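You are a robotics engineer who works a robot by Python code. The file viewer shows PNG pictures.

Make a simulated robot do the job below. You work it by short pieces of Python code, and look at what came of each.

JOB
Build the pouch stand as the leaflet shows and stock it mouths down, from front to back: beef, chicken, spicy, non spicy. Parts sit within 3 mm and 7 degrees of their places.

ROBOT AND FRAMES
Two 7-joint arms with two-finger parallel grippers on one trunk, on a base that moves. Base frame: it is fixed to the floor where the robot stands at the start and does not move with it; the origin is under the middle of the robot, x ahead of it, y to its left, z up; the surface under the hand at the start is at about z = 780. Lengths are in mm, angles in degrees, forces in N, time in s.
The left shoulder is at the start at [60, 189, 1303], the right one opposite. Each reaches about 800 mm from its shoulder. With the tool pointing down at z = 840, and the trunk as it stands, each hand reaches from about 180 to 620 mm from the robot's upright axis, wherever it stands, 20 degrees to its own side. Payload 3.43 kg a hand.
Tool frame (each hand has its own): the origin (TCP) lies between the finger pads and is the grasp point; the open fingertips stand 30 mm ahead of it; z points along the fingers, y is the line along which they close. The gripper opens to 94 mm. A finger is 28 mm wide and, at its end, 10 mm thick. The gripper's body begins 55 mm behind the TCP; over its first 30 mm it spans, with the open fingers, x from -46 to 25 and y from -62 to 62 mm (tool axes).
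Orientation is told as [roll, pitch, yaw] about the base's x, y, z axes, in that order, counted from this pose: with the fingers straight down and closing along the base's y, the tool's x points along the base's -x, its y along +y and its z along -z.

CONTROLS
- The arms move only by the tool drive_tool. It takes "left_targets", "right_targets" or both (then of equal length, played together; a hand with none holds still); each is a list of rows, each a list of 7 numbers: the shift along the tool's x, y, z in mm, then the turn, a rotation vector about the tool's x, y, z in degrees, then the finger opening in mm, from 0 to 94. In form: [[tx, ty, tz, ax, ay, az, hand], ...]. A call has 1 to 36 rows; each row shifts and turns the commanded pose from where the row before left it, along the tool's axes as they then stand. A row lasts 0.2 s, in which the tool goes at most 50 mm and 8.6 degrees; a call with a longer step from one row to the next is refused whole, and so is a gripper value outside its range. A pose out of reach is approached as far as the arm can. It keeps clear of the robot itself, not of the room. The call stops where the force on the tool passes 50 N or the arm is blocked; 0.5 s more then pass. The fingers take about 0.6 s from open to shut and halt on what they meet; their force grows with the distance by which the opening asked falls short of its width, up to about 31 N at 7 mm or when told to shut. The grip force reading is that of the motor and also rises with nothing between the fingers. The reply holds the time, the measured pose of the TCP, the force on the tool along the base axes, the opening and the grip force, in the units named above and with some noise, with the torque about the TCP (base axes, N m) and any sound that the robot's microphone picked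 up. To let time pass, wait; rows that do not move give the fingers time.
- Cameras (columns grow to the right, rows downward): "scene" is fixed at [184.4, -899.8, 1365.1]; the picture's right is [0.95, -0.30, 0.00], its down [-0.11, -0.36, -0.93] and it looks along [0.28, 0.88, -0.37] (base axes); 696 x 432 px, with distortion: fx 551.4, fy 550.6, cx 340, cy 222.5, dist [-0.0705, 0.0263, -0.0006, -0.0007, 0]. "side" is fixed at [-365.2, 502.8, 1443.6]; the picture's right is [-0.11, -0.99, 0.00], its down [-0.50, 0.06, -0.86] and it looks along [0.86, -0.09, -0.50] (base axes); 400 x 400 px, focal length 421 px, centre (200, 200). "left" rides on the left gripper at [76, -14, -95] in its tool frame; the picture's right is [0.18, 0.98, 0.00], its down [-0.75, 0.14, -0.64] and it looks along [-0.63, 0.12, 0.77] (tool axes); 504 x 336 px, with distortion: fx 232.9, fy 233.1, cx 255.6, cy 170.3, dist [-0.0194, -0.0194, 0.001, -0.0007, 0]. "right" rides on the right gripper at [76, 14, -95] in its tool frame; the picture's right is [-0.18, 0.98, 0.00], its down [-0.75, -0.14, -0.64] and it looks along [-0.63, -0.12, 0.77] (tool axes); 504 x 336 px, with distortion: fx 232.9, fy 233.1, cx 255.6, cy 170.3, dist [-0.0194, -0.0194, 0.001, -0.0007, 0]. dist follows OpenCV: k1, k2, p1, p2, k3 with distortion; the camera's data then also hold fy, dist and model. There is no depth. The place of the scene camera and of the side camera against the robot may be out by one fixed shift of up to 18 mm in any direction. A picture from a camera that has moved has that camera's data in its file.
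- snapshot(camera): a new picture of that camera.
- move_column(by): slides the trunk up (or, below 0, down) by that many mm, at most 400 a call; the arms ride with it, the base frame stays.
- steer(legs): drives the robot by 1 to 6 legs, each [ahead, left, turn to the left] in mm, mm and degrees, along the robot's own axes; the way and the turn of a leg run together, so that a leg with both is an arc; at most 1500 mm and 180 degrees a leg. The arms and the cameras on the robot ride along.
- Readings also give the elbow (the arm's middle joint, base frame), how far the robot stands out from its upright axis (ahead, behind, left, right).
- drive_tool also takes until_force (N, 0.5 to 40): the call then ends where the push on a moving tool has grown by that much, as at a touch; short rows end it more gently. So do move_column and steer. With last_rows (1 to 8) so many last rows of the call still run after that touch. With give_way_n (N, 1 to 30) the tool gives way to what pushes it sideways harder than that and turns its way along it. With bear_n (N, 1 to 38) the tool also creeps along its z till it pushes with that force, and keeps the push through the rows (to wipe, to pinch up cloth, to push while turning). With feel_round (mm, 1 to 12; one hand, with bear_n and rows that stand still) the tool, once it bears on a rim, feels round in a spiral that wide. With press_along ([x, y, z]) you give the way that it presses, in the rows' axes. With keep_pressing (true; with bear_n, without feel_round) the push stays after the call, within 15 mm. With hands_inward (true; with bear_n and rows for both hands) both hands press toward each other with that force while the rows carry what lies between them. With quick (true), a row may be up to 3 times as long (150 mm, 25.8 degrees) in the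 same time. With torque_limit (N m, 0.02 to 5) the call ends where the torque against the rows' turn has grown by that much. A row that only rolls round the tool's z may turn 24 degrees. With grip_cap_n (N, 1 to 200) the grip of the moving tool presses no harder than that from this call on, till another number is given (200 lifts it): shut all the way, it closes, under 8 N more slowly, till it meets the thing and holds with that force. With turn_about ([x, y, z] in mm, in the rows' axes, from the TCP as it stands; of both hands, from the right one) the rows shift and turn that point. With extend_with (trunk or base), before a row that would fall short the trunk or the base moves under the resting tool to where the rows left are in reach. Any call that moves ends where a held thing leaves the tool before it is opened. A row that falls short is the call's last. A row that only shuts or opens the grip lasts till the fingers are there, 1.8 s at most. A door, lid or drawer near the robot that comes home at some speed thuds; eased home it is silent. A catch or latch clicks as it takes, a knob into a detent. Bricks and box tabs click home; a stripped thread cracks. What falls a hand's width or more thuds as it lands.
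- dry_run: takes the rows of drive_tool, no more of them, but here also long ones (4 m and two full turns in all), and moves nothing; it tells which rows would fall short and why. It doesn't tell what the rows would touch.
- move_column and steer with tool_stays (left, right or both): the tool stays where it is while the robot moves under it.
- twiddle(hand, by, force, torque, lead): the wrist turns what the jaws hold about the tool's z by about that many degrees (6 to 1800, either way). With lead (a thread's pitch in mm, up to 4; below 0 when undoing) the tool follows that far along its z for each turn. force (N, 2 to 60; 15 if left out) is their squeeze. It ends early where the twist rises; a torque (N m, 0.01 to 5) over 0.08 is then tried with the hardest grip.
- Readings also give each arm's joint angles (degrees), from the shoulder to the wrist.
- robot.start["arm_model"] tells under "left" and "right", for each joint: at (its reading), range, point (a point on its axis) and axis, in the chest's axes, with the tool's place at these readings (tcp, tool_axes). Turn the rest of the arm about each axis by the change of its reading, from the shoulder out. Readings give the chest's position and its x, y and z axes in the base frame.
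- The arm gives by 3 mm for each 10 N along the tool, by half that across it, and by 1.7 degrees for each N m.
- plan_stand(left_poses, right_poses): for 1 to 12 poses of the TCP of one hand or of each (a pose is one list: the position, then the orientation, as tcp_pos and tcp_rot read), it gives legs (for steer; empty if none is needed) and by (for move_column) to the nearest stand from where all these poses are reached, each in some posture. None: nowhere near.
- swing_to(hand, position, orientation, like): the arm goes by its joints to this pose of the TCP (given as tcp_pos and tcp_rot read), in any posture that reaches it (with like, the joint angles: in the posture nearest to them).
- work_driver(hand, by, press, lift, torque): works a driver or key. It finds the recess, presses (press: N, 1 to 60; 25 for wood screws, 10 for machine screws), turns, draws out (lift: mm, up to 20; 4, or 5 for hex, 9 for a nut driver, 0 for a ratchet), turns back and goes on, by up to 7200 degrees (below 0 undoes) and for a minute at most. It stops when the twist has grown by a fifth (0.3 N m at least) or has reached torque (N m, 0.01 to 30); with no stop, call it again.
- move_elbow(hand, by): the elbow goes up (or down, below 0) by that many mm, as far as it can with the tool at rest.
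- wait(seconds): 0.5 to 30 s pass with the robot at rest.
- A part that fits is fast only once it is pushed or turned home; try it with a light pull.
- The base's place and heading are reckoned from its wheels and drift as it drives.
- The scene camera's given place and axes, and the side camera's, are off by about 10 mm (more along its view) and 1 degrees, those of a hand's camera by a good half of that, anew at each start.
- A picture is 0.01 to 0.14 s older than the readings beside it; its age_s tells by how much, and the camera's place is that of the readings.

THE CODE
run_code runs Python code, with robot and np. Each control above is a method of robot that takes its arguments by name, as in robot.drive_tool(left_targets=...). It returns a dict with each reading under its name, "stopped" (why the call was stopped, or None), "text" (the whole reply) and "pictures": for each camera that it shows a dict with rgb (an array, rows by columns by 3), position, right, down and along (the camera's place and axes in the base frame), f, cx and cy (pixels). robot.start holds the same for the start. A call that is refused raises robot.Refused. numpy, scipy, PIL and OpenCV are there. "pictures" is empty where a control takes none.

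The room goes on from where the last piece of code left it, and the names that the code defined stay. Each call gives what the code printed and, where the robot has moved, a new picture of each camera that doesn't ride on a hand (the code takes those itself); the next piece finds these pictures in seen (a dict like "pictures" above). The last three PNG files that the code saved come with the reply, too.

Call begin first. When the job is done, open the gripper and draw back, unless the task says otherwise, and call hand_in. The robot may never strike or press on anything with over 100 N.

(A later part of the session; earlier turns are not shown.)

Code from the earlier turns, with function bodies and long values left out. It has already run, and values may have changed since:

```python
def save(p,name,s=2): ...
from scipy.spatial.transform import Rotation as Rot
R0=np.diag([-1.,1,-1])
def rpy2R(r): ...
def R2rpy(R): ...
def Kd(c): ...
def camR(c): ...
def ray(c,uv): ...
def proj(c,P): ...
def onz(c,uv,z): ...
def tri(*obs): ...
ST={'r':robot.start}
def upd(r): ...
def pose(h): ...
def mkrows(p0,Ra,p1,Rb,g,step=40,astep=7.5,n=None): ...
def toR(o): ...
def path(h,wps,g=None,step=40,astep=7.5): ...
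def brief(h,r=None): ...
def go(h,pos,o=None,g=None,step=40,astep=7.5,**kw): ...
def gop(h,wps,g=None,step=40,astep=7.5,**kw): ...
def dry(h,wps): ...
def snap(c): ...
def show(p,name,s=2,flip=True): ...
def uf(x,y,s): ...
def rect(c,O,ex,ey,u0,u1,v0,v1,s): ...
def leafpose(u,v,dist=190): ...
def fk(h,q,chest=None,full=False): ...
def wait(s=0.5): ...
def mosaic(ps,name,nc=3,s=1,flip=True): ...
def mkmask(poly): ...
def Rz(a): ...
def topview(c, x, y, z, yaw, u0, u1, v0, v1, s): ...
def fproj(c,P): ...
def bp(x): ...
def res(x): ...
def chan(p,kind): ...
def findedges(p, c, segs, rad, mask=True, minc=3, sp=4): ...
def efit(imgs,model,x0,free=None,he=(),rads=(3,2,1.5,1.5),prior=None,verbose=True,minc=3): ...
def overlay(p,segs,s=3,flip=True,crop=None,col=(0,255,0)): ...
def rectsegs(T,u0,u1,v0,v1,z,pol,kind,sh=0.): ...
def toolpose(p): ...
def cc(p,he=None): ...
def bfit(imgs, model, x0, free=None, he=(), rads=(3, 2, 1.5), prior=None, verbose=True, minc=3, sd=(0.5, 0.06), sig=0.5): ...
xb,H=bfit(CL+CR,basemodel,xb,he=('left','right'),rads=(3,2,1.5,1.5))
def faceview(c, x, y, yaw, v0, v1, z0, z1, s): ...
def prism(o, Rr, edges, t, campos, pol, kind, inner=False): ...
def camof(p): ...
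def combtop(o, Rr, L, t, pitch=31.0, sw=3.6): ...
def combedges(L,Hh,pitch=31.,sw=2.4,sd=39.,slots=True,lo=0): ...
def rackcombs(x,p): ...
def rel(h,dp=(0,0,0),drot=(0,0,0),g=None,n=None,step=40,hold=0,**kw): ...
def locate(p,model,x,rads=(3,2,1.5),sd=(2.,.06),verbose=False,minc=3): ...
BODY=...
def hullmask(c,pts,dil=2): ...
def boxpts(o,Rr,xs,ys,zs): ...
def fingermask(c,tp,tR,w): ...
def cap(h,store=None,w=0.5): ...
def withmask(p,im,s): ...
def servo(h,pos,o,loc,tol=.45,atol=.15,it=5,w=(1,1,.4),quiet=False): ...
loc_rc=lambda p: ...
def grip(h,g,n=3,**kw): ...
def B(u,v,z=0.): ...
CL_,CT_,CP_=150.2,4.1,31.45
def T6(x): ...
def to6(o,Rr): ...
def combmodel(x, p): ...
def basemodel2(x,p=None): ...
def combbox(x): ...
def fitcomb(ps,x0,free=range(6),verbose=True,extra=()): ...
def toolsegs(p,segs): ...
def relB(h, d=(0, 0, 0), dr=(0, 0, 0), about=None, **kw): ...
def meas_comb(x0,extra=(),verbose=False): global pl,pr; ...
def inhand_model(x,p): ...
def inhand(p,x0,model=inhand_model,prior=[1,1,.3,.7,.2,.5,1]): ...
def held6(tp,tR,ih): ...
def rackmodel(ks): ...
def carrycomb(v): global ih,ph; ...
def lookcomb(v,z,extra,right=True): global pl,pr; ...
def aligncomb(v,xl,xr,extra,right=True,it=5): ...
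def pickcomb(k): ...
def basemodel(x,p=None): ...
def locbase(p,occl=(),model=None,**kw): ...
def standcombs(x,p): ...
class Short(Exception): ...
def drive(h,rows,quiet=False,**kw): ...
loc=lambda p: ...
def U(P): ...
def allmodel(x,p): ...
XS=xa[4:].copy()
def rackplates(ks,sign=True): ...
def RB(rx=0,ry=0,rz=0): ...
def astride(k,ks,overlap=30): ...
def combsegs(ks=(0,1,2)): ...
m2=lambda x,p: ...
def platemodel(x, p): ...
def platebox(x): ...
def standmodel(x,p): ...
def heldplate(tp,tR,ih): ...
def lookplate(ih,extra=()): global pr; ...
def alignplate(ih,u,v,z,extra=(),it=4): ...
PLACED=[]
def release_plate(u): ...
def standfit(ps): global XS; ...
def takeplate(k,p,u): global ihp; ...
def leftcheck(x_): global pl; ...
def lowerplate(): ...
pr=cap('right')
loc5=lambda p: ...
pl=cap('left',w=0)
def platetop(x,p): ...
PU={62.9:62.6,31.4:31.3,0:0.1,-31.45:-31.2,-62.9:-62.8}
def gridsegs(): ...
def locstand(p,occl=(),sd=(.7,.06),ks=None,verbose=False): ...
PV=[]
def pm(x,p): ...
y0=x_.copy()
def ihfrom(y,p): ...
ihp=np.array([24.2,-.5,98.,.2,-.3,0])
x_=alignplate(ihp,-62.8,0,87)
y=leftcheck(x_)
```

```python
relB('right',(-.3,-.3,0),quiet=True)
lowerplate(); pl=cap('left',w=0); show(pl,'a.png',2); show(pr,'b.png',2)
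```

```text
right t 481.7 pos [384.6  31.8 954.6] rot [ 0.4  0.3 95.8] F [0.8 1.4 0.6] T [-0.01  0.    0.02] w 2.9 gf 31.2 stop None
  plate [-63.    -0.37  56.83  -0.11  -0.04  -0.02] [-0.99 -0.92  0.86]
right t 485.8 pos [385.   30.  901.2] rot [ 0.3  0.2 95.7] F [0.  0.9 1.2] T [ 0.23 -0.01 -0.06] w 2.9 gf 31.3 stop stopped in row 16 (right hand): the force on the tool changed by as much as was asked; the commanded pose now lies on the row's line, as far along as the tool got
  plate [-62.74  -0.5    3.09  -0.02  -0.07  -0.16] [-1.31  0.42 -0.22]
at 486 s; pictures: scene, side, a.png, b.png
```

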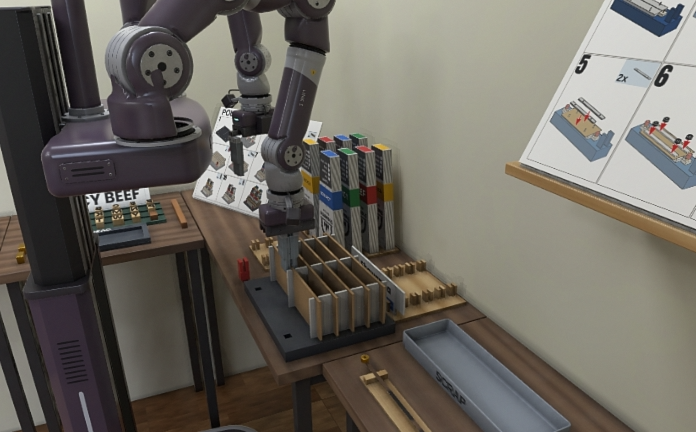

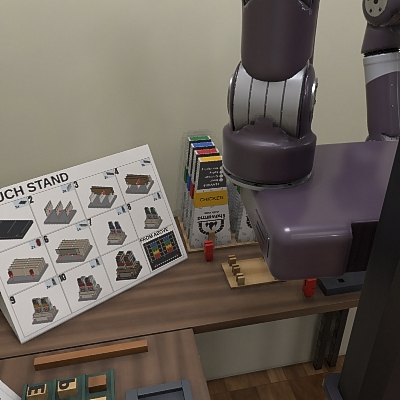

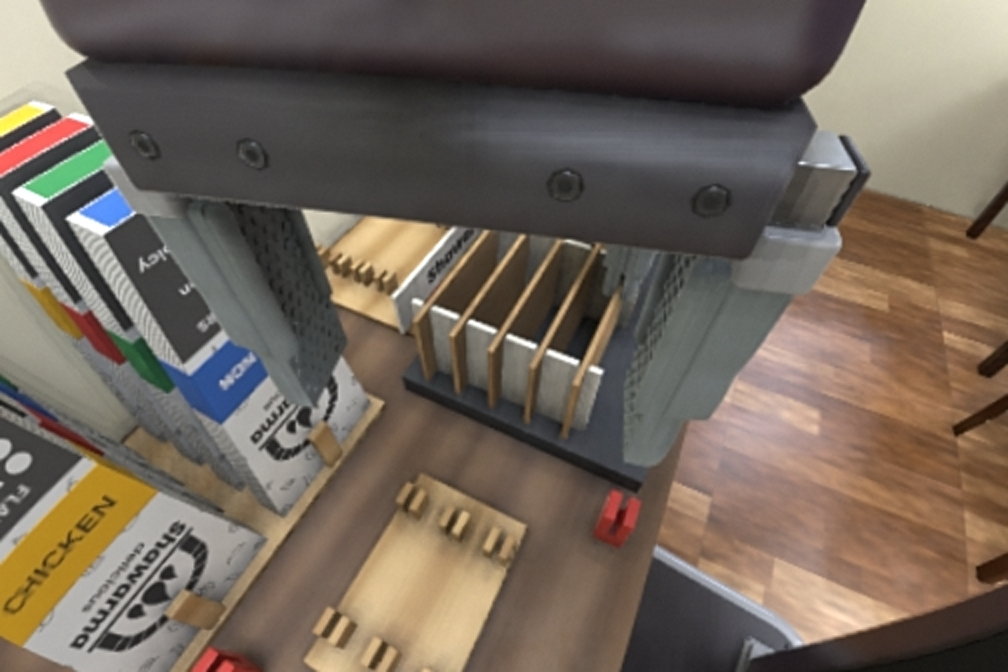

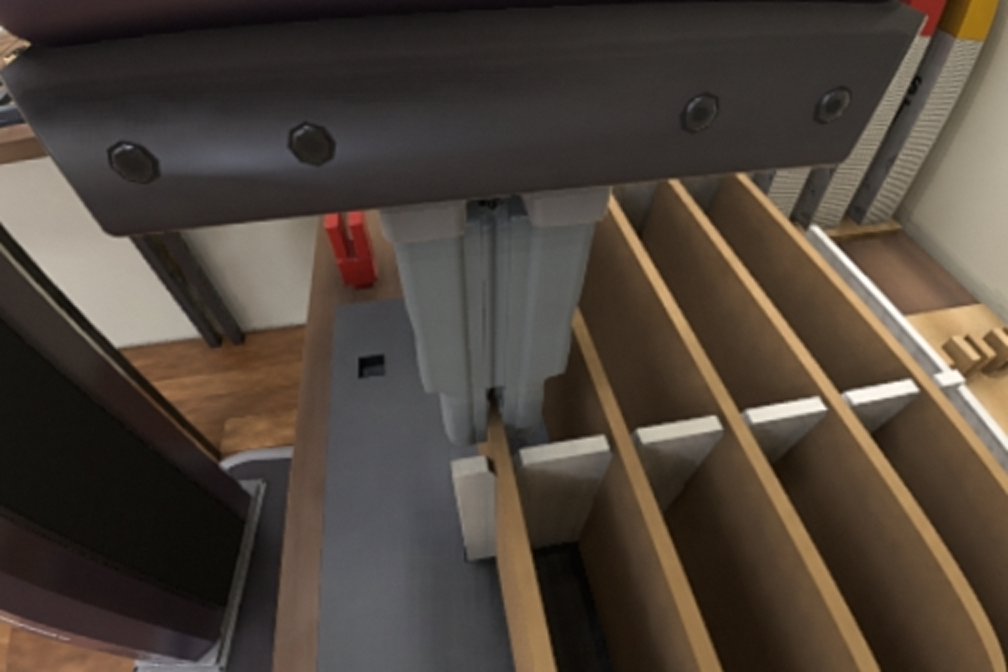

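```python
release_plate(-62.9)
go('right',B(0,-120,230),RB(0,0,30),g=94)
go('left',B(-20,230,240),RB(0,0,-20))
r=upd(robot.steer(legs=[[-100,0,0]])); print(r['stopped'],r['robot x, y, heading'],r['chest position'])
GS=[]
for pos,o in [(B(-100,150,190),RB(0,0,-20)),(B(-110,60,170),RB(0,0,0))]:
    go('left',pos,o,quiet=True); cap('left',GS)
go('left',B(-110,230,190),RB(0,0,0),quiet=True)
for pos,o in [(B(-90,-100,190),RB(0,0,20)),(B(-50,-60,190),RB(0,0,70))]:
    go('right',pos,o,quiet=True); cap('right',GS)
def gridfit(ps,move=True):
    global XS
    def mm(x,p):
        xx=xb.copy(); xx[:4]=x[:4]; b=basemodel(xx); sg=b[12:21]; f=lambda u,v,z:xx[:3]+Rz(xx[3])@np.array([u,v,z])
        for k in range(3): sg+=combtop(f(x[4+2*k],x[5+2*k],x[10]),Rz(xx[3]),CL_,CT_,CP_,4.8)
        for j,u in enumerate(PLACED): sg+=rectsegs((f(x[11+3*j],x[12+3*j],x[13+3*j]),Rz(xx[3])),-2.1,2.1,-135,135,0,1,'rb',1.)
        return sg
    x0=np.r_[xb[:4],XS,80.5,np.array([[PU[u],0,80.5] for u in PLACED]).ravel()]
    x=bfit(ps,mm,x0,prior=[4,4,.3,.7]+[.3,1.,.3,1.,.3,1.,.3]+[1,1,2]*len(PLACED),rads=(4,3,2,1.5),minc=5)
    print(x[:4]-xb[:4]); print(x[4:11]); print(x[11:].reshape(-1,3)); return x,mm
x,mm=gridfit(GS)
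mosaic([overlay(p,mm(x,p),2,crop=(50,100,450,336)) for p in GS],'m.png',2)
```

```text
right t 491.8 pos [ 462.6 -107.2 1031. ] rot [ 0.1 -0.2 36.1] F [ 0.   0.2 -1. ] T [-0.01  0.02 -0.02] w 93.6 gf 0.1 stop None
left t 493.9 pos [ 403.6  238.2 1041.8] rot [  0.   -0.2 -13.8] F [-1.1 -1.  -0.7] T [0.   0.03 0.06] w 93.9 gf 0.1 stop None
None [15.7, 150.0, -0.2] [13.1, 150.1, 1291.5]
 n [315, 416, 428, 661] mad [0.53 0.56 0.58 0.38]
 x [ 448.42   13.09  801.14    5.96   -0.04  117.09    0.07   -0.5    -0.1  -117.9    80.63   61.74   -0.45   80.39   30.56   -0.08   81.07   -0.37
   -0.07   81.35  -31.46   -0.25   81.3   -62.71   -0.45   81.3 ]
 sd [0.29 0.29 0.23 0.04 0.24 0.19 0.28 0.18 0.23 0.18 0.2  0.48 0.31 0.55 0.31 0.31 0.39 0.23 0.3  0.34 0.18 0.28 0.31 0.15 0.39 0.31]
[-0.19 -0.29  0.27  0.02]
[  -0.04  117.09    0.07   -0.5    -0.1  -117.9    80.63]
[[ 61.74  -0.45  80.39]
 [ 30.56  -0.08  81.07]
 [ -0.37  -0.07  81.35]
 [-31.46  -0.25  81.3 ]
 [-62.71  -0.45  81.3 ]]
at 504 s; pictures: scene, side, m.png
```

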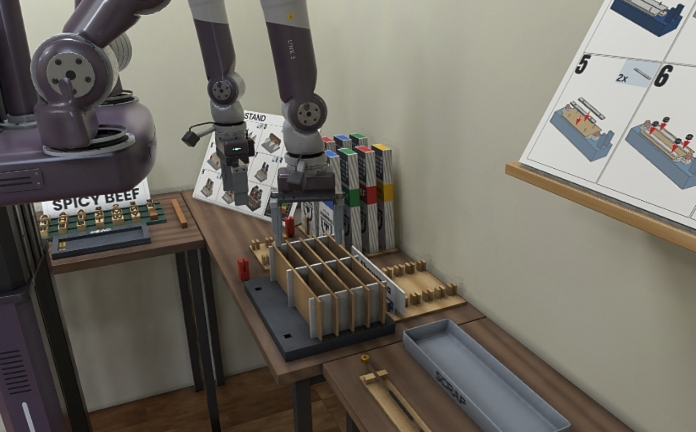

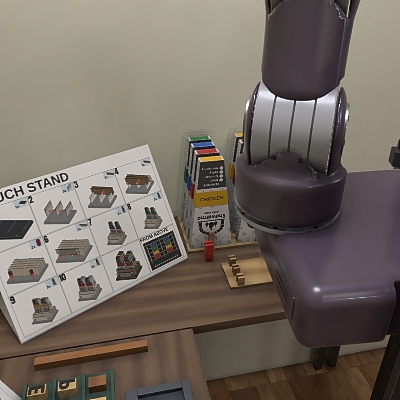

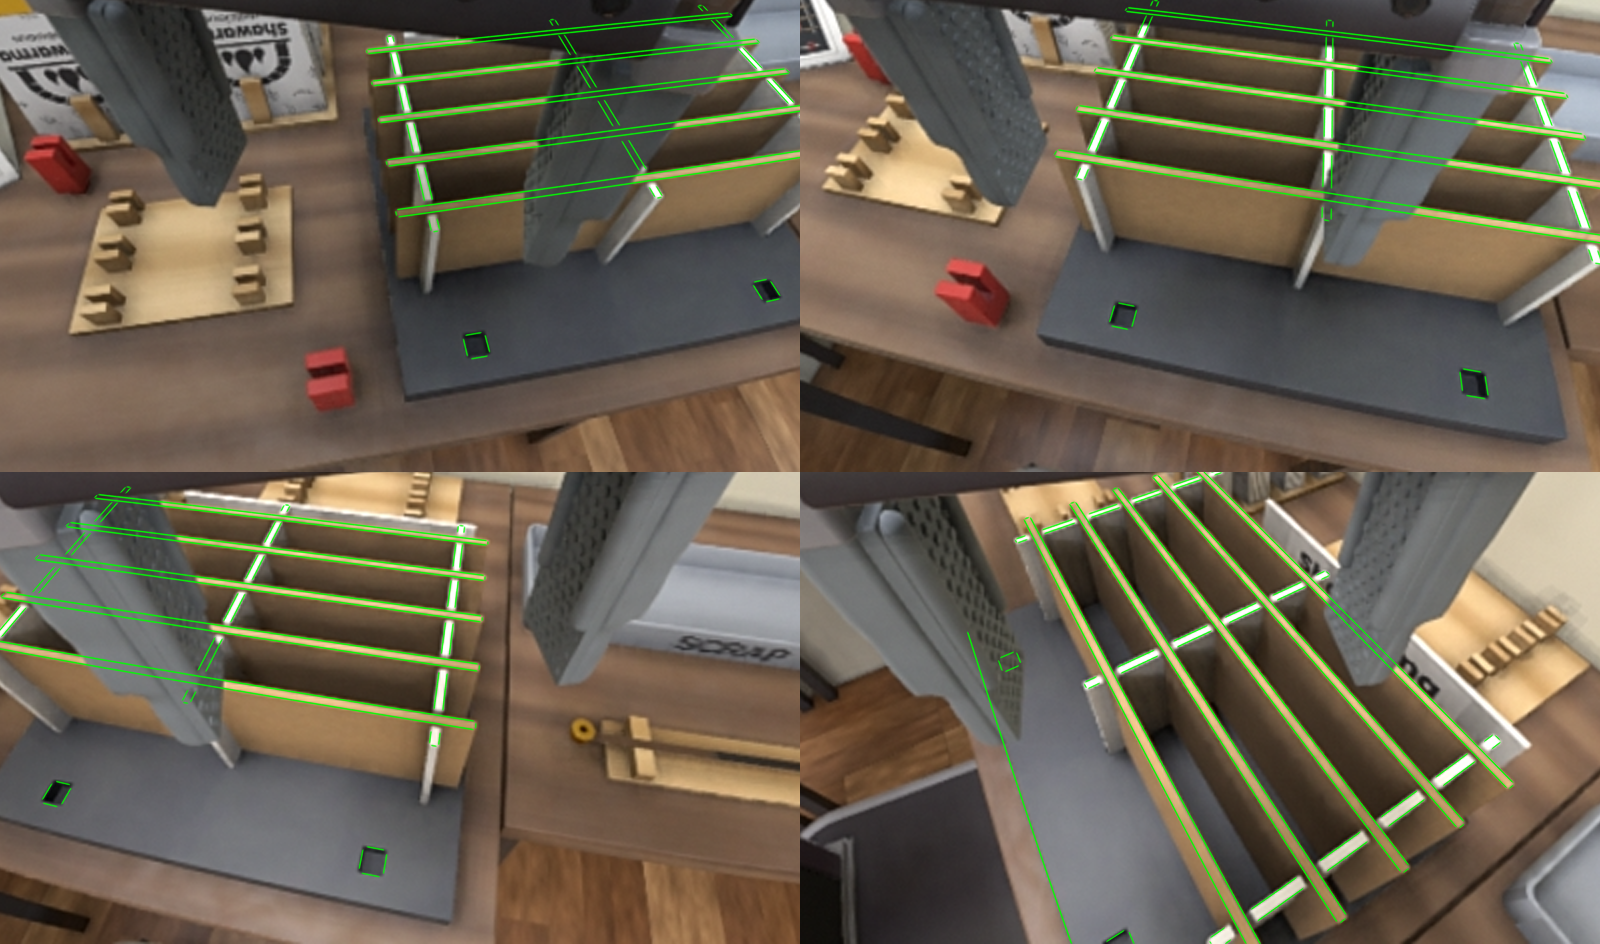

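```python
xb[:2]=x[:2]; xb[3]=x[3]; XS=x[4:10].copy()
for j,u in enumerate(PLACED): PU[u]=x[11+3*j]
go('right',B(-20,-200,230),RB(0,0,30),quiet=True)
for p in GS[:2]: pass
a,b=cc(GS[0]),cc(GS[1])
f2=lambda X,Y:uf((X+100),(Y+200),2)
print('A',U(tri((a,f2(327,365)),(b,f2(968-800,277)))[0]))
KA=[];KB=[]
for pos,o in [(B(-120,180,110),RB(0,0,0)),(B(-175,195,60),RB(0,0,0)),(B(-115,235,80),RB(0,0,-90))]:
    go('left',pos,o,quiet=True); cap('left',KA); print(ST['r']['left_joint angles'])
gop('left',[(B(-60,300,120),RB(0,0,-30))],quiet=True)
for pos,o in [(B(-5,350,70),RB(0,0,0)),(B(25,330,110),RB(0,0,0)),(B(-10,300,90),RB(0,0,50))]:
    go('left',pos,o,quiet=True); cap('left',KB); print(ST['r']['left_joint angles'])
mosaic([overlay(p,[],2,crop=(120,100,390,336)) for p in KA+KB],'m.png',3)
```

```text
A [-113.69  178.67   24.73]
[-34.4, 25.1, 63.2, 87.8, -1.1, 3.8, 41.7]
[-40.1, 25.0, 79.7, 78.5, 2.0, -3.4, 44.3]
[-23.2, 26.2, 71.2, 83.2, -30.0, -0.4, -30.7]
[4.0, 45.8, 44.2, 85.7, 3.6, 4.0, -1.8]
[1.1, 42.8, 39.2, 85.4, 0.2, 12.7, 5.1]
[-5.1, 41.8, 44.0, 88.4, -3.1, 5.6, 64.3]
at 521 s; pictures: scene, side, m.png
```

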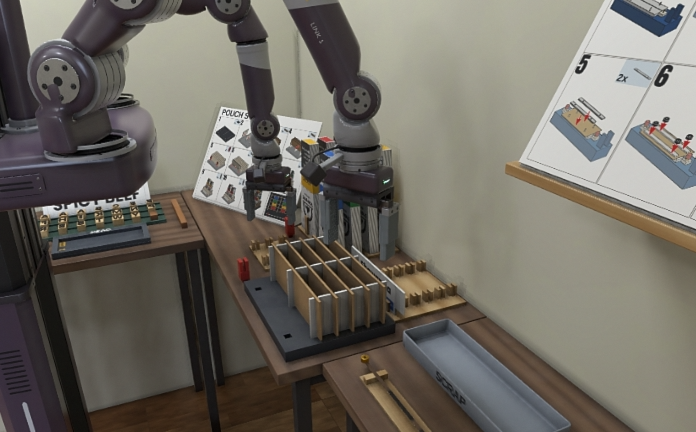

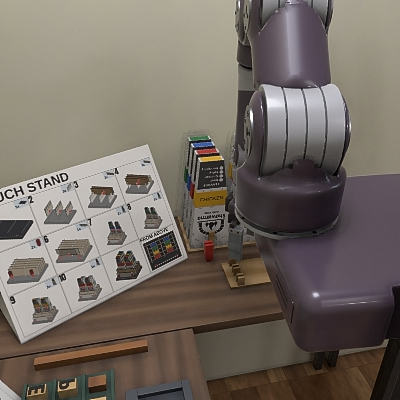

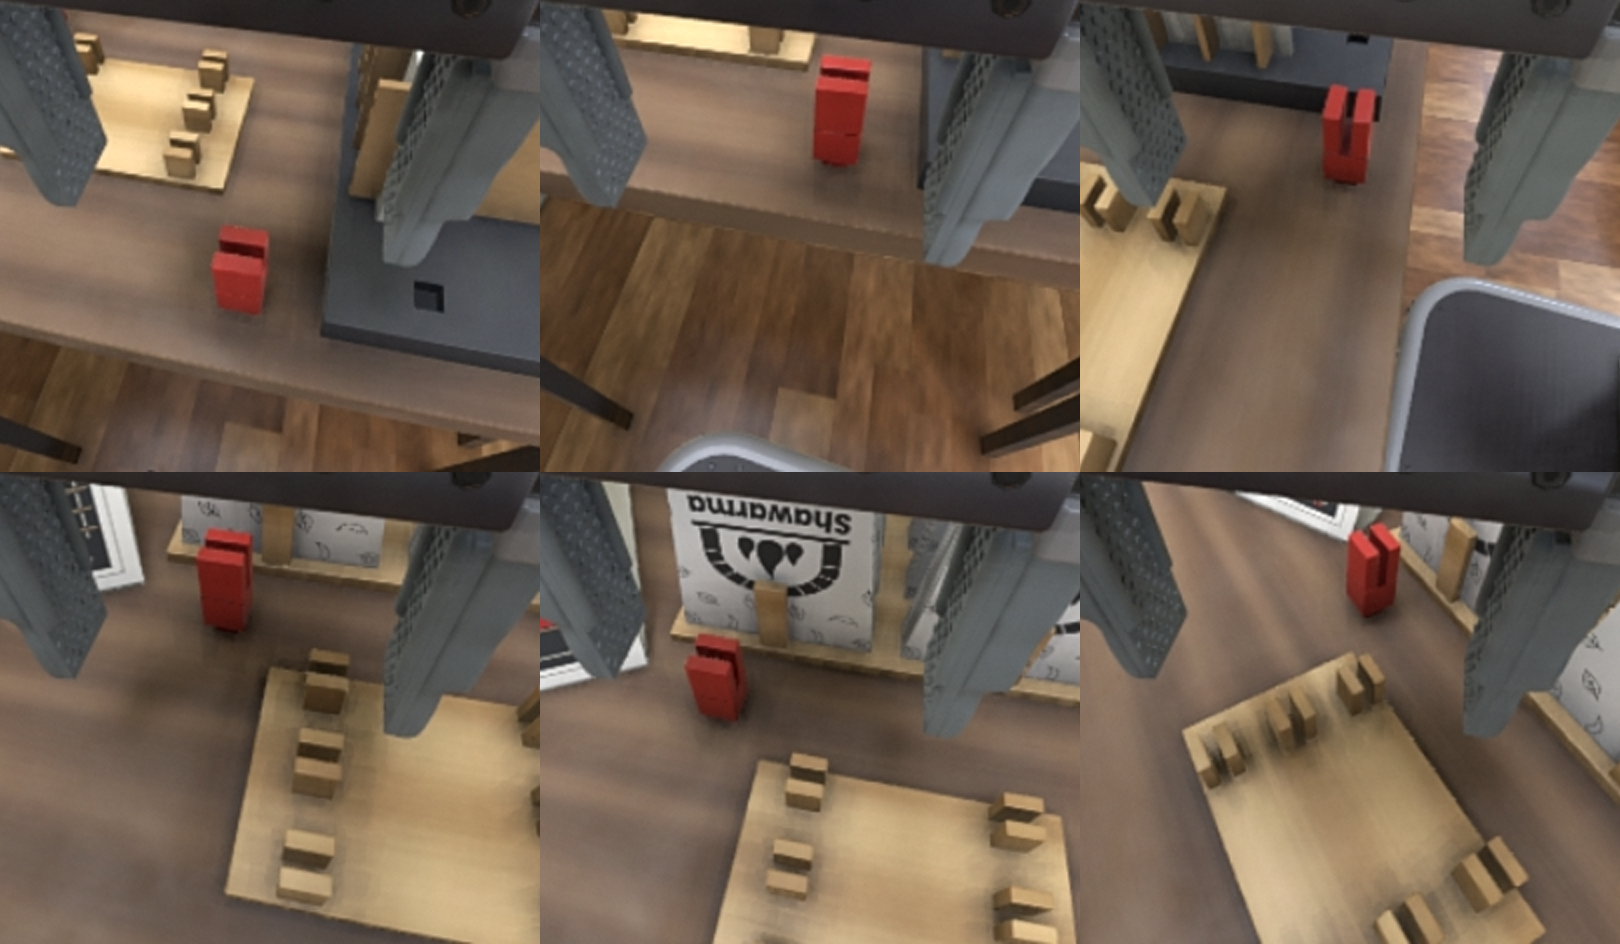

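```python
import itertools
def boxsil(o,Rr,hx,hy,z0,z1,cam,pol,kind,sh=1.,skiptop=None):
    cl=Rr.T@(cam-o); lo=np.array([-hx,-hy,z0]); hi=np.array([hx,hy,z1]); sg=[]
    vis=lambda ax,s_:(cl[ax]>hi[ax]) if s_ else (cl[ax]<lo[ax])
    for ax in range(3):
        a1,a2=[k for k in range(3) if k!=ax]
        for s1,s2 in itertools.product((0,1),(0,1)):
            A=np.zeros(3); A[a1]=(lo,hi)[s1][a1]; A[a2]=(lo,hi)[s2][a2]; Bq=A.copy(); A[ax]=lo[ax]+sh; Bq[ax]=hi[ax]-sh
            if vis(a1,s1)==vis(a2,s2): sg.append(None); continue
            ins=np.zeros(3)
            if vis(a1,s1): ins[a2]=-1 if s2 else 1
            else: ins[a1]=-1 if s1 else 1
            sg.append((o+Rr@A,o+Rr@Bq,Rr@ins,pol,kind))
    return sg
def stable(model):
    # keep the set of visible edges fixed within a fit step
    return model
def clipmodel(x,p):
    o,Rr=T6([x[0],x[1],x[2],0,0,x[3]]); hu,hv,hh,sw=x[4:8]
    o0,R0_=T6([p['_c0'][0],p['_c0'][1],p['_c0'][2],0,0,p['_c0'][3]])
    cam=o+Rr@(R0_.T@(camof(p)-o0))
    sg=boxsil(o,Rr,hu,hv,-hh,0,cam,1,'rg')
    return sg
def fitclip(ps,x0,free=range(7),sd=(.45,.05),rads=(5,3,2,1.5),prior=[5,5,4,8,2,2,4,1],verbose=True):
    for p in ps: p['_c0']=np.array(x0,float)
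    def mdl(x,p):
        o,Rr=T6([x[0],x[1],x[2],0,0,x[3]]); c0=p['_c0']; o0,R0_=T6([c0[0],c0[1],c0[2],0,0,c0[3]])
        ref=boxsil(o0,R0_,c0[4],c0[5],-c0[6],0,camof(p),1,'rg')
        sg=[]; lo=np.array([-c0[4],-c0[5],-c0[6]]); 
        sc=np.array([x[4]/c0[4],x[5]/c0[5],x[6]/c0[6]])
        for s_ in ref:
            if s_ is None: continue
            f=lambda P:o+Rr@((R0_.T@(P-o0))*sc); sg.append((f(s_[0]),f(s_[1]),s_[2],1,'rg'))
        return sg
    x=bfit(ps,mdl,x0,free=free,sd=sd,rads=rads,prior=prior,minc=6,verbose=verbose); return x,mdl
g2=lambda X,Y:uf(X+240,Y+200,2)
A0=U(tri((cc(KA[0]),g2(241,249)),(cc(KA[1]),g2(843-540,73)),(cc(KA[2]),g2(1351-1080,104)))[0])
B0=U(tri((cc(KB[0]),g2(226,547-472)),(cc(KB[1]),g2(714-540,655-472)),(cc(KB[2]),g2(1374-1080,540-472)))[0]); print(A0,B0)
xA,mdl=fitclip(KA,[*A0,0,10,10,40,2.4]); xA,mdl=fitclip(KA,xA,rads=(2,1.5))
xB,mdl=fitclip(KB,[*B0,0,10,10,40,2.4]); xB,mdl=fitclip(KB,xB,rads=(2,1.5))
def around(p,P,r,s,segs):
    u=fproj(cc(p),P)[0]; X,Y=int(503-u[0]),int(335-u[1]); X=np.clip(X,r,504-r); Y=np.clip(Y,r,336-r); return overlay(p,segs,s,crop=(X-r,Y-r,X+r,Y+r))
mosaic([around(p,B(x[0],x[1],5),36,7,mdl(x,p)) for ps,x in((KA,xA),(KB,xB)) for p in ps],'m.png',3)
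```

```text
[-117.63  178.48   32.03] [ 55.55 364.91  32.33]
 n [27, 31, 28] mad [0.12 0.14 0.16]
 x [-117.22  178.43   31.67    1.04    9.92    9.8    44.68    2.4 ]
 sd [0.38 0.3  0.56 0.62 0.12 0.08 0.49]
 n [27, 31, 28] mad [0.12 0.14 0.15]
 x [-117.21  178.43   31.66    1.02    9.91    9.8    44.78    2.4 ]
 sd [0.38 0.3  0.56 0.62 0.12 0.08 0.48]
 n [28, 25, 26] mad [0.16 0.19 0.25]
 x [ 56.42 366.14  31.89  -2.16   9.66   9.67  45.     2.4 ]
 sd [0.71 0.51 0.93 0.91 0.15 0.12 0.56]
 n [29, 25, 26] mad [0.15 0.18 0.26]
 x [ 56.53 366.21  31.78  -2.25   9.65   9.67  45.19   2.4 ]
 sd [0.71 0.51 0.93 0.91 0.15 0.12 0.56]
at 521 s; pictures: m.png
```

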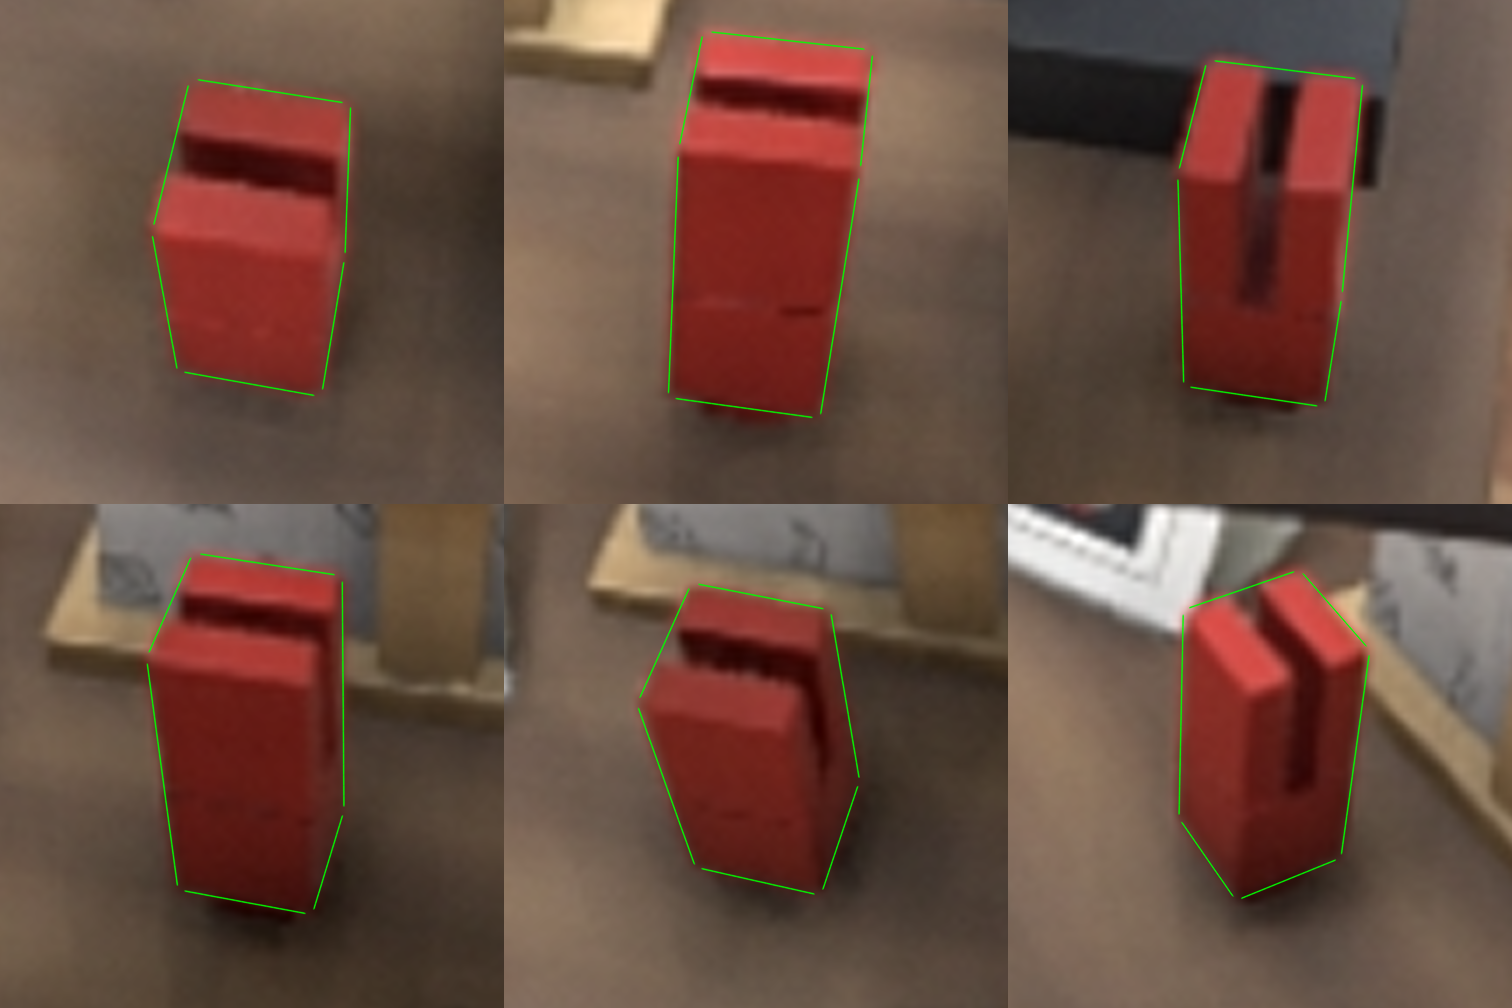

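```python
def RT(pitch,yaw): return Rz(xb[3]+yaw)@Rot.from_euler('y',pitch,degrees=True).as_matrix()@R0
def clipastride(xk):
    G=B(xk[0],xk[1],xk[2]-6); Rg=RT(-20,xk[3])
    def loc(p):
        p['_c0']=xk; return locate(p,mdl,xk,sd=(.7,.06),minc=6)
    servo('left',G+[0,0,50],Rg,loc,tol=.8,atol=.4,it=2)
    r=rel('left',(0,0,-50),step=10,until_force=4); assert not r['stopped']
    p,e,er=servo('left',G,Rg,loc,tol=.5,atol=.4,it=3)
    return p
wp=[(B(-60,250,130),RT(-5,10)),(B(-117,178,100),RT(-20,1)),(B(-117,178,76),None)]
dry('left',wp+[(B(-117,178,26),None),(B(-117,178,90),None),(B(-110,-95,90),None),(B(-110,-95,39),None)])
gop('left',wp,g=40,step=25); print(ST['r']['left_joint angles'])
p=clipastride(xA); save(overlay(p,mdl(xA,p),3),'a.png',1)
```

```text
every row is in reach
left t 523.3 pos [313.1 179.6 876.6] rot [  0.  -19.9   7. ] F [-0.6 -1.   1. ] T [ 0.04 -0.04  0.02] w 40.5 gf 0.1 stop None
[-45.2, 13.5, 95.9, 65.2, -114.6, 17.3, 166.3]
  err [ 0.24 -0.34  0.24] [ 0.07 -0.1  -0.02]
left t 526.3 pos [314.4 177.8 826.6] rot [  0.  -19.9   7. ] F [ 0.8 -0.3 -0.3] T [-0.02 -0.02 -0.01] w 40.5 gf 0.0 stop None
  err [ 0.5   1.19 -0.71] [ 0.12 -0.08  0.04]
  err [-0.81  0.19 -0.06] [ 0.07 -0.06  0.01]
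  err [0.18 0.41 0.81] [-0.41  0.03  0.06]
  err [-0.    0.17  0.51] [-0.41  0.03  0.06]
at 530 s; pictures: scene, side, a.png
```

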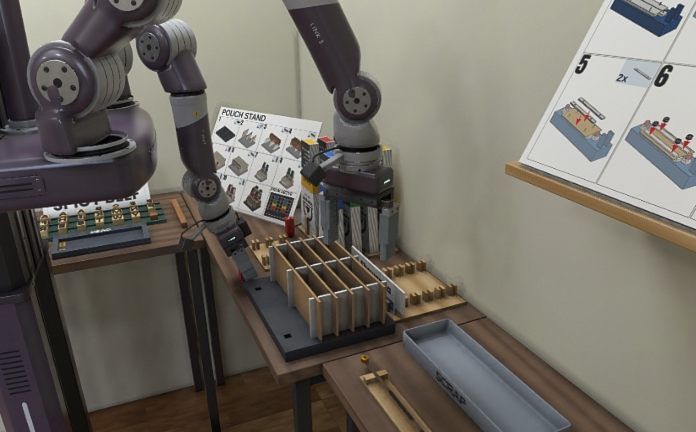

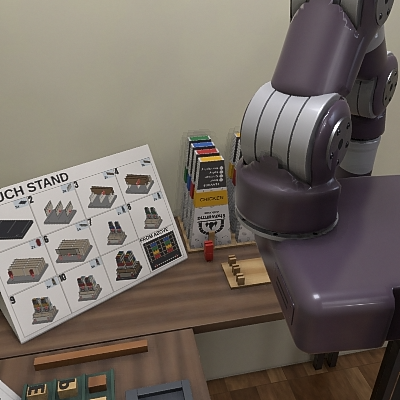

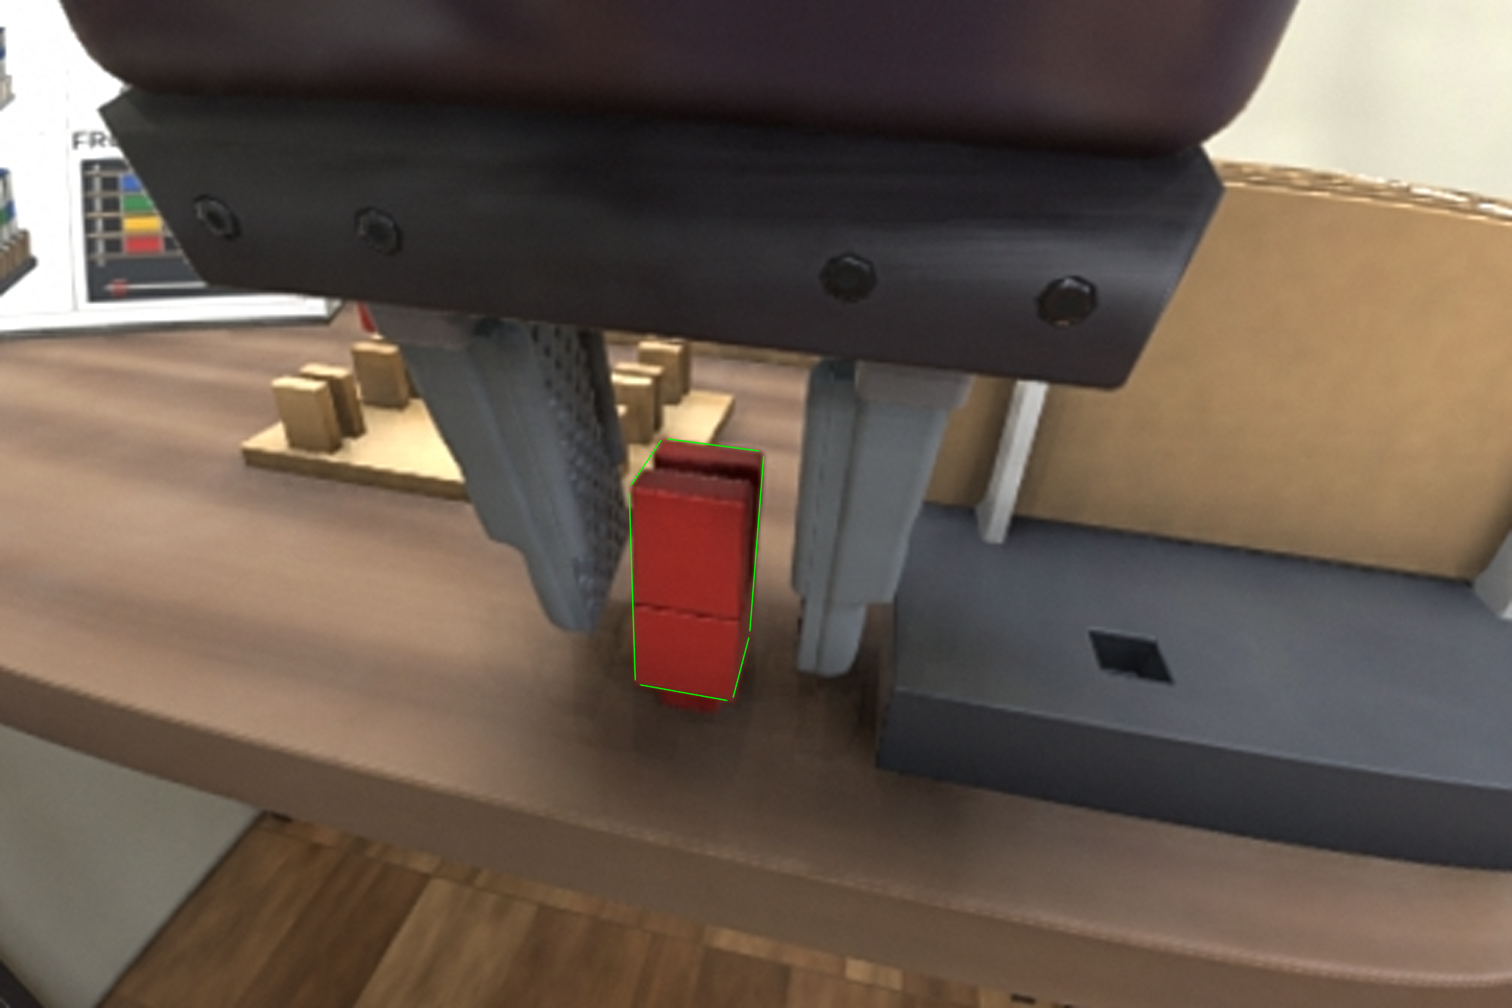

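```python
tp,tR=toolpose(p); o,Rr=T6([xA[0],xA[1],xA[2],0,0,xA[3]]); ihc0=np.r_[tR.T@(o-tp),Rot.from_matrix(tR.T@Rr).as_rotvec(degrees=True)]; print(ihc0)
grip('left',0,5)
rel('left',(0,0,60),step=12)
print(ST['r']['left_joint angles'])
dry('left',[(B(-115,0,88),RT(-20,0)),(B(-110,-95,85),None),(B(-110,-95,39),None)])
ph=cap('left'); show(ph,'a.png',3)
```

```text
[  -2.25    0.22   -6.11   -0.18 -159.92   -0.54]
left t 531.4 pos [314.3 178.6 826. ] rot [ -0.1 -19.8   6.9] F [ 0.4 -0.3  0. ] T [-0.03 -0.01  0.01] w 23.6 gf 30.7 stop None
left t 533.5 pos [313.1 178.8 886.4] rot [ -0.2 -20.3   7. ] F [ 0.8  0.2 -1.1] T [-0.01 -0.01 -0.01] w 23.6 gf 30.6 stop None
[-45.1, 14.6, 93.0, 68.4, -119.0, 18.1, 170.7]
every row is in reach
at 534 s; pictures: scene, side, a.png
```

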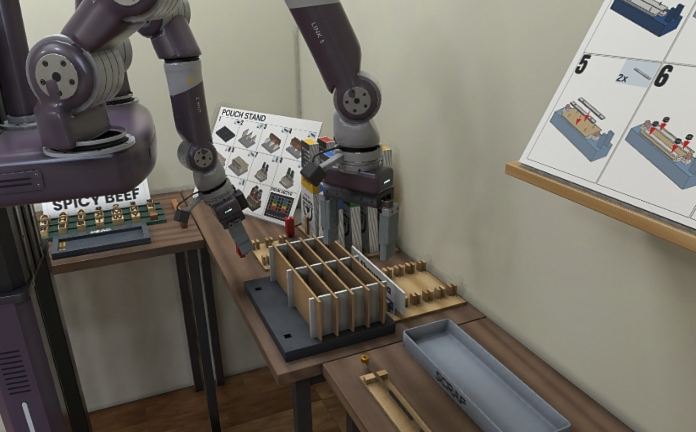

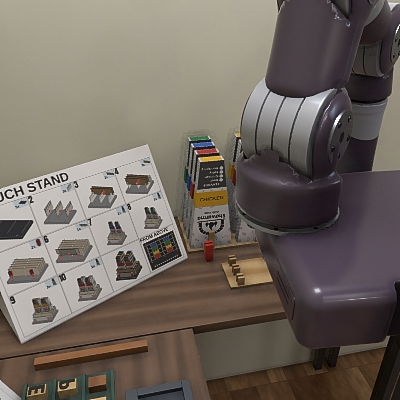

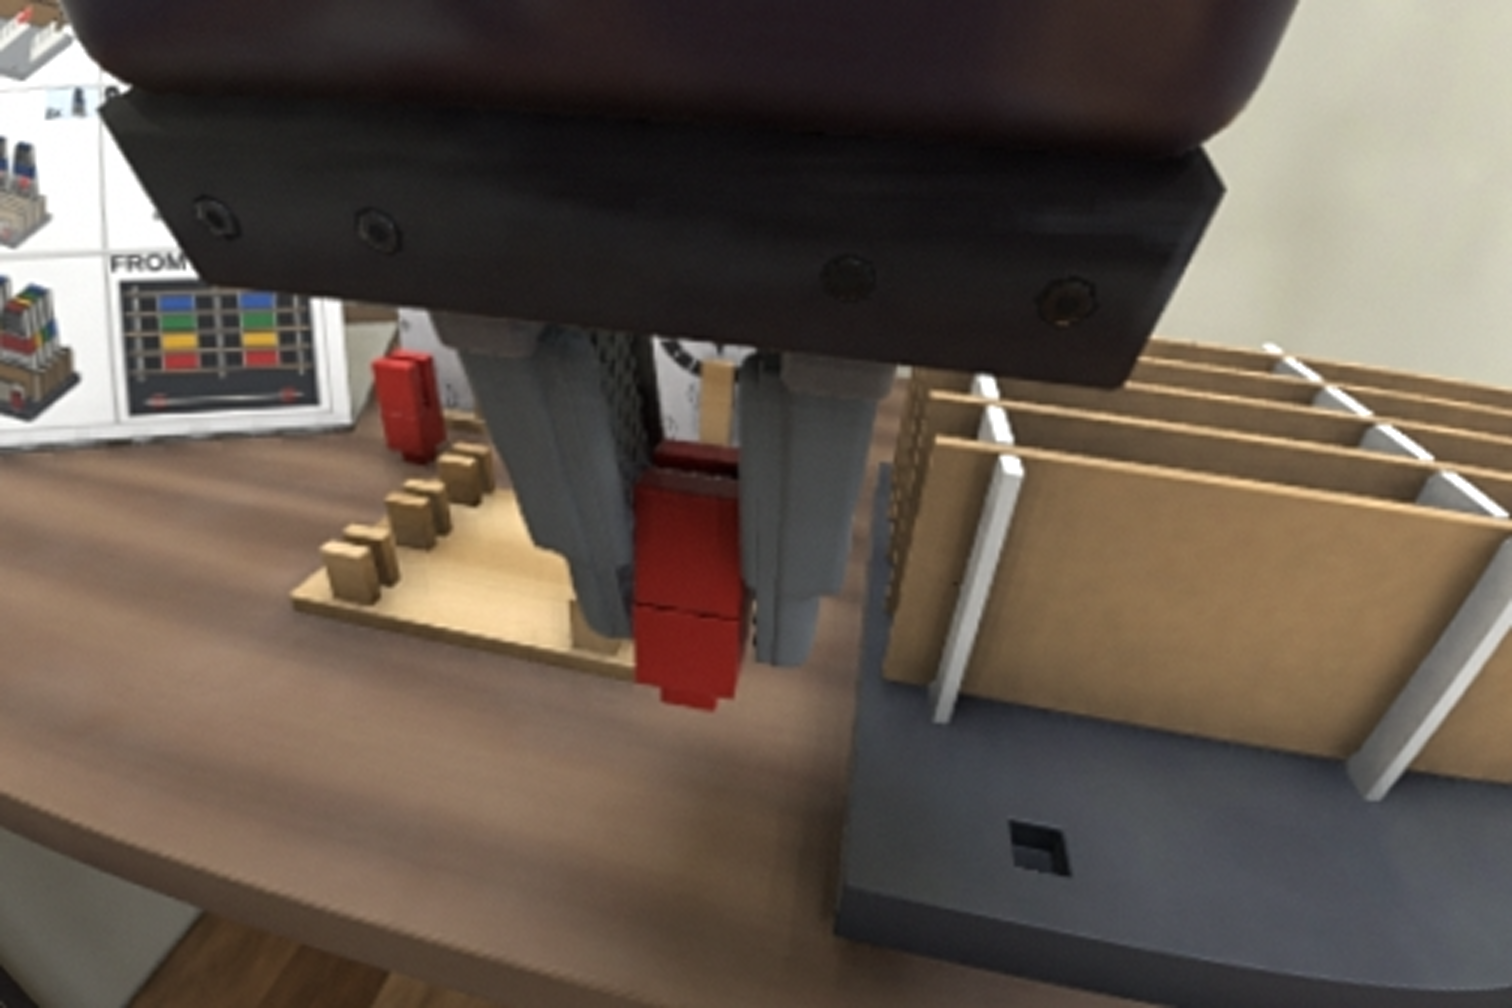

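```python
def clipT(tp,tR,ih):
    return tp+tR@ih[:3], tR@Rot.from_rotvec(ih[3:6],degrees=True).as_matrix()
def heldclipmodel(x,p):
    # x: dy,(shift along clip y), du, hp, lp
    o,Rr=clipT(*toolpose(p),IHC); o=o+Rr@np.array([x[1],x[0],0]); hp,lp=x[2:4]; f=lambda *a:o+Rr@np.array(a); H=44.9; w=9.85
    return [(f(-w,-8,-H),f(-w,-6.5,-H),Rr[:,2],1,'rg'),(f(-w,6.5,-H),f(-w,8.5,-H),Rr[:,2],1,'rg'),(f(-w,w,-H+1),f(-w,w,-H+9),-Rr[:,1],1,'rg'),
      (f(-w+1,-w,-H),f(w-8,-w,-H),Rr[:,1],1,'rg'),(f(-hp,-4.5,-H-lp),f(-hp,4.5,-H-lp),Rr[:,2],1,'rg'),(f(-hp,hp,-H-lp+.7),f(-hp,hp,-H-lp+2.5),-Rr[:,1],1,'rg'),(f(-hp+.7,-hp,-H-lp),f(-hp+4,-hp,-H-lp),Rr[:,1],1,'rg')]
def clip_inhand(ph,ih0):
    global IHC
    Rn=(RT(-20,0).T@Rz(xb[3]))
    IHC=ih0.copy(); IHC[1]=0
    # closing squares the clip to the pads
    Rr=Rot.from_rotvec(ih0[3:],degrees=True).as_matrix(); yv=Rr[:,1]; cr=np.cross(yv,[0,1,0]); IHC[3:]=(Rot.from_rotvec(cr)*Rot.from_matrix(Rr)).as_rotvec(degrees=True)
    m0=ph['mask']; ph['mask']=BODY['left']; ph['d']=np.zeros(6)
    x=bfit([ph],heldclipmodel,[0,0,6.2,7.5],sd=(.01,.001),prior=[1,.3,.5,1.5],rads=(2.5,1.5,1.5),minc=6); ph['mask']=m0
    return x
xk=clip_inhand(ph,ihc0)
a=overlay(ph,heldclipmodel(xk,ph),14,crop=(200,205,262,250))
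gop('left',[(B(-115,0,88),RT(-20,0)),(B(-110,-95,66),None)],step=25); print(ST['r']['left_joint angles'])
def frontmodel(holes=(-95.1,95.1)):
    def m(x,p):
        T=(xb[:3],Rz(xb[3])); sg=[]; f=lambda u,v,z:B(u,v,z)
        for v in holes: sg+=rectsegs(T,xb[7]-xb[9],xb[7]+xb[9],v-xb[9],v+xb[9],0,-1,'g',1.5)
        sg.append((f(xb[10],-136,0),f(xb[10],136,0),Rz(xb[3])[:,0],1,'g'))
        for v,s_ in((-xb[12],1),(xb[12],-1)):
            if (U(camof(p))[1]-v)*s_>0: sg.append((f(-128,v,0),f(-70,v,0),Rz(xb[3])[:,1]*s_,-1,'rb'))
        for a_,b_ in((-110,-8),(8,110)): sg.append((f(-64.8,a_,0.2),f(-64.8,b_,0.2),np.array([0,0,1.]),1,'rb'))
        return sg
    return m
def lookclip(holes=(-95.1,95.1)):
    global pl
    pl=cap('left'); o,Rr=clipT(*toolpose(pl),IHC); m0=pl['mask']
    pl['mask']=m0|hullmask(cc(pl),boxpts(o,Rr,(-10,10),(-10,10),(-45,0)),1)|hullmask(cc(pl),boxpts(o,Rr,(-6,6),(-6,6),(-45,-53)),1)
    tp,tR=locate(pl,frontmodel(holes),xb,sd=(.7,.06),minc=3); pl['mask']=m0
    o,Rr=clipT(tp,tR,IHC); y=to6(o+Rr@np.array([xk[1],xk[0],-44.9-xk[3]]),Rr); print('  peg',y,pl['d'][:3]); return y
y=lookclip()
save(a,'a.png',1); save(overlay(pl,frontmodel()(xb,pl)+heldclipmodel(xk,pl),3),'b.png',1)
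```

```text
n [12] mad [0.28]
 x [-0.06  0.18  5.91  8.14]
 sd [0.15 0.24 0.23 0.44]
left t 537.5 pos [348.7 -91.6 867.8] rot [ -0.1 -20.2   6.1] F [ 0.3 -0.3  0.1] T [-0.02 -0.01 -0.02] w 23.6 gf 30.9 stop None
[-65.1, 74.0, 17.6, 57.1, -39.7, 30.6, 105.9]
  peg [-109.39  -94.84   20.86   -0.12   -0.02    0.31] [ 0.15  0.02 -0.6 ]
at 538 s; pictures: scene, side, a.png, b.png
```

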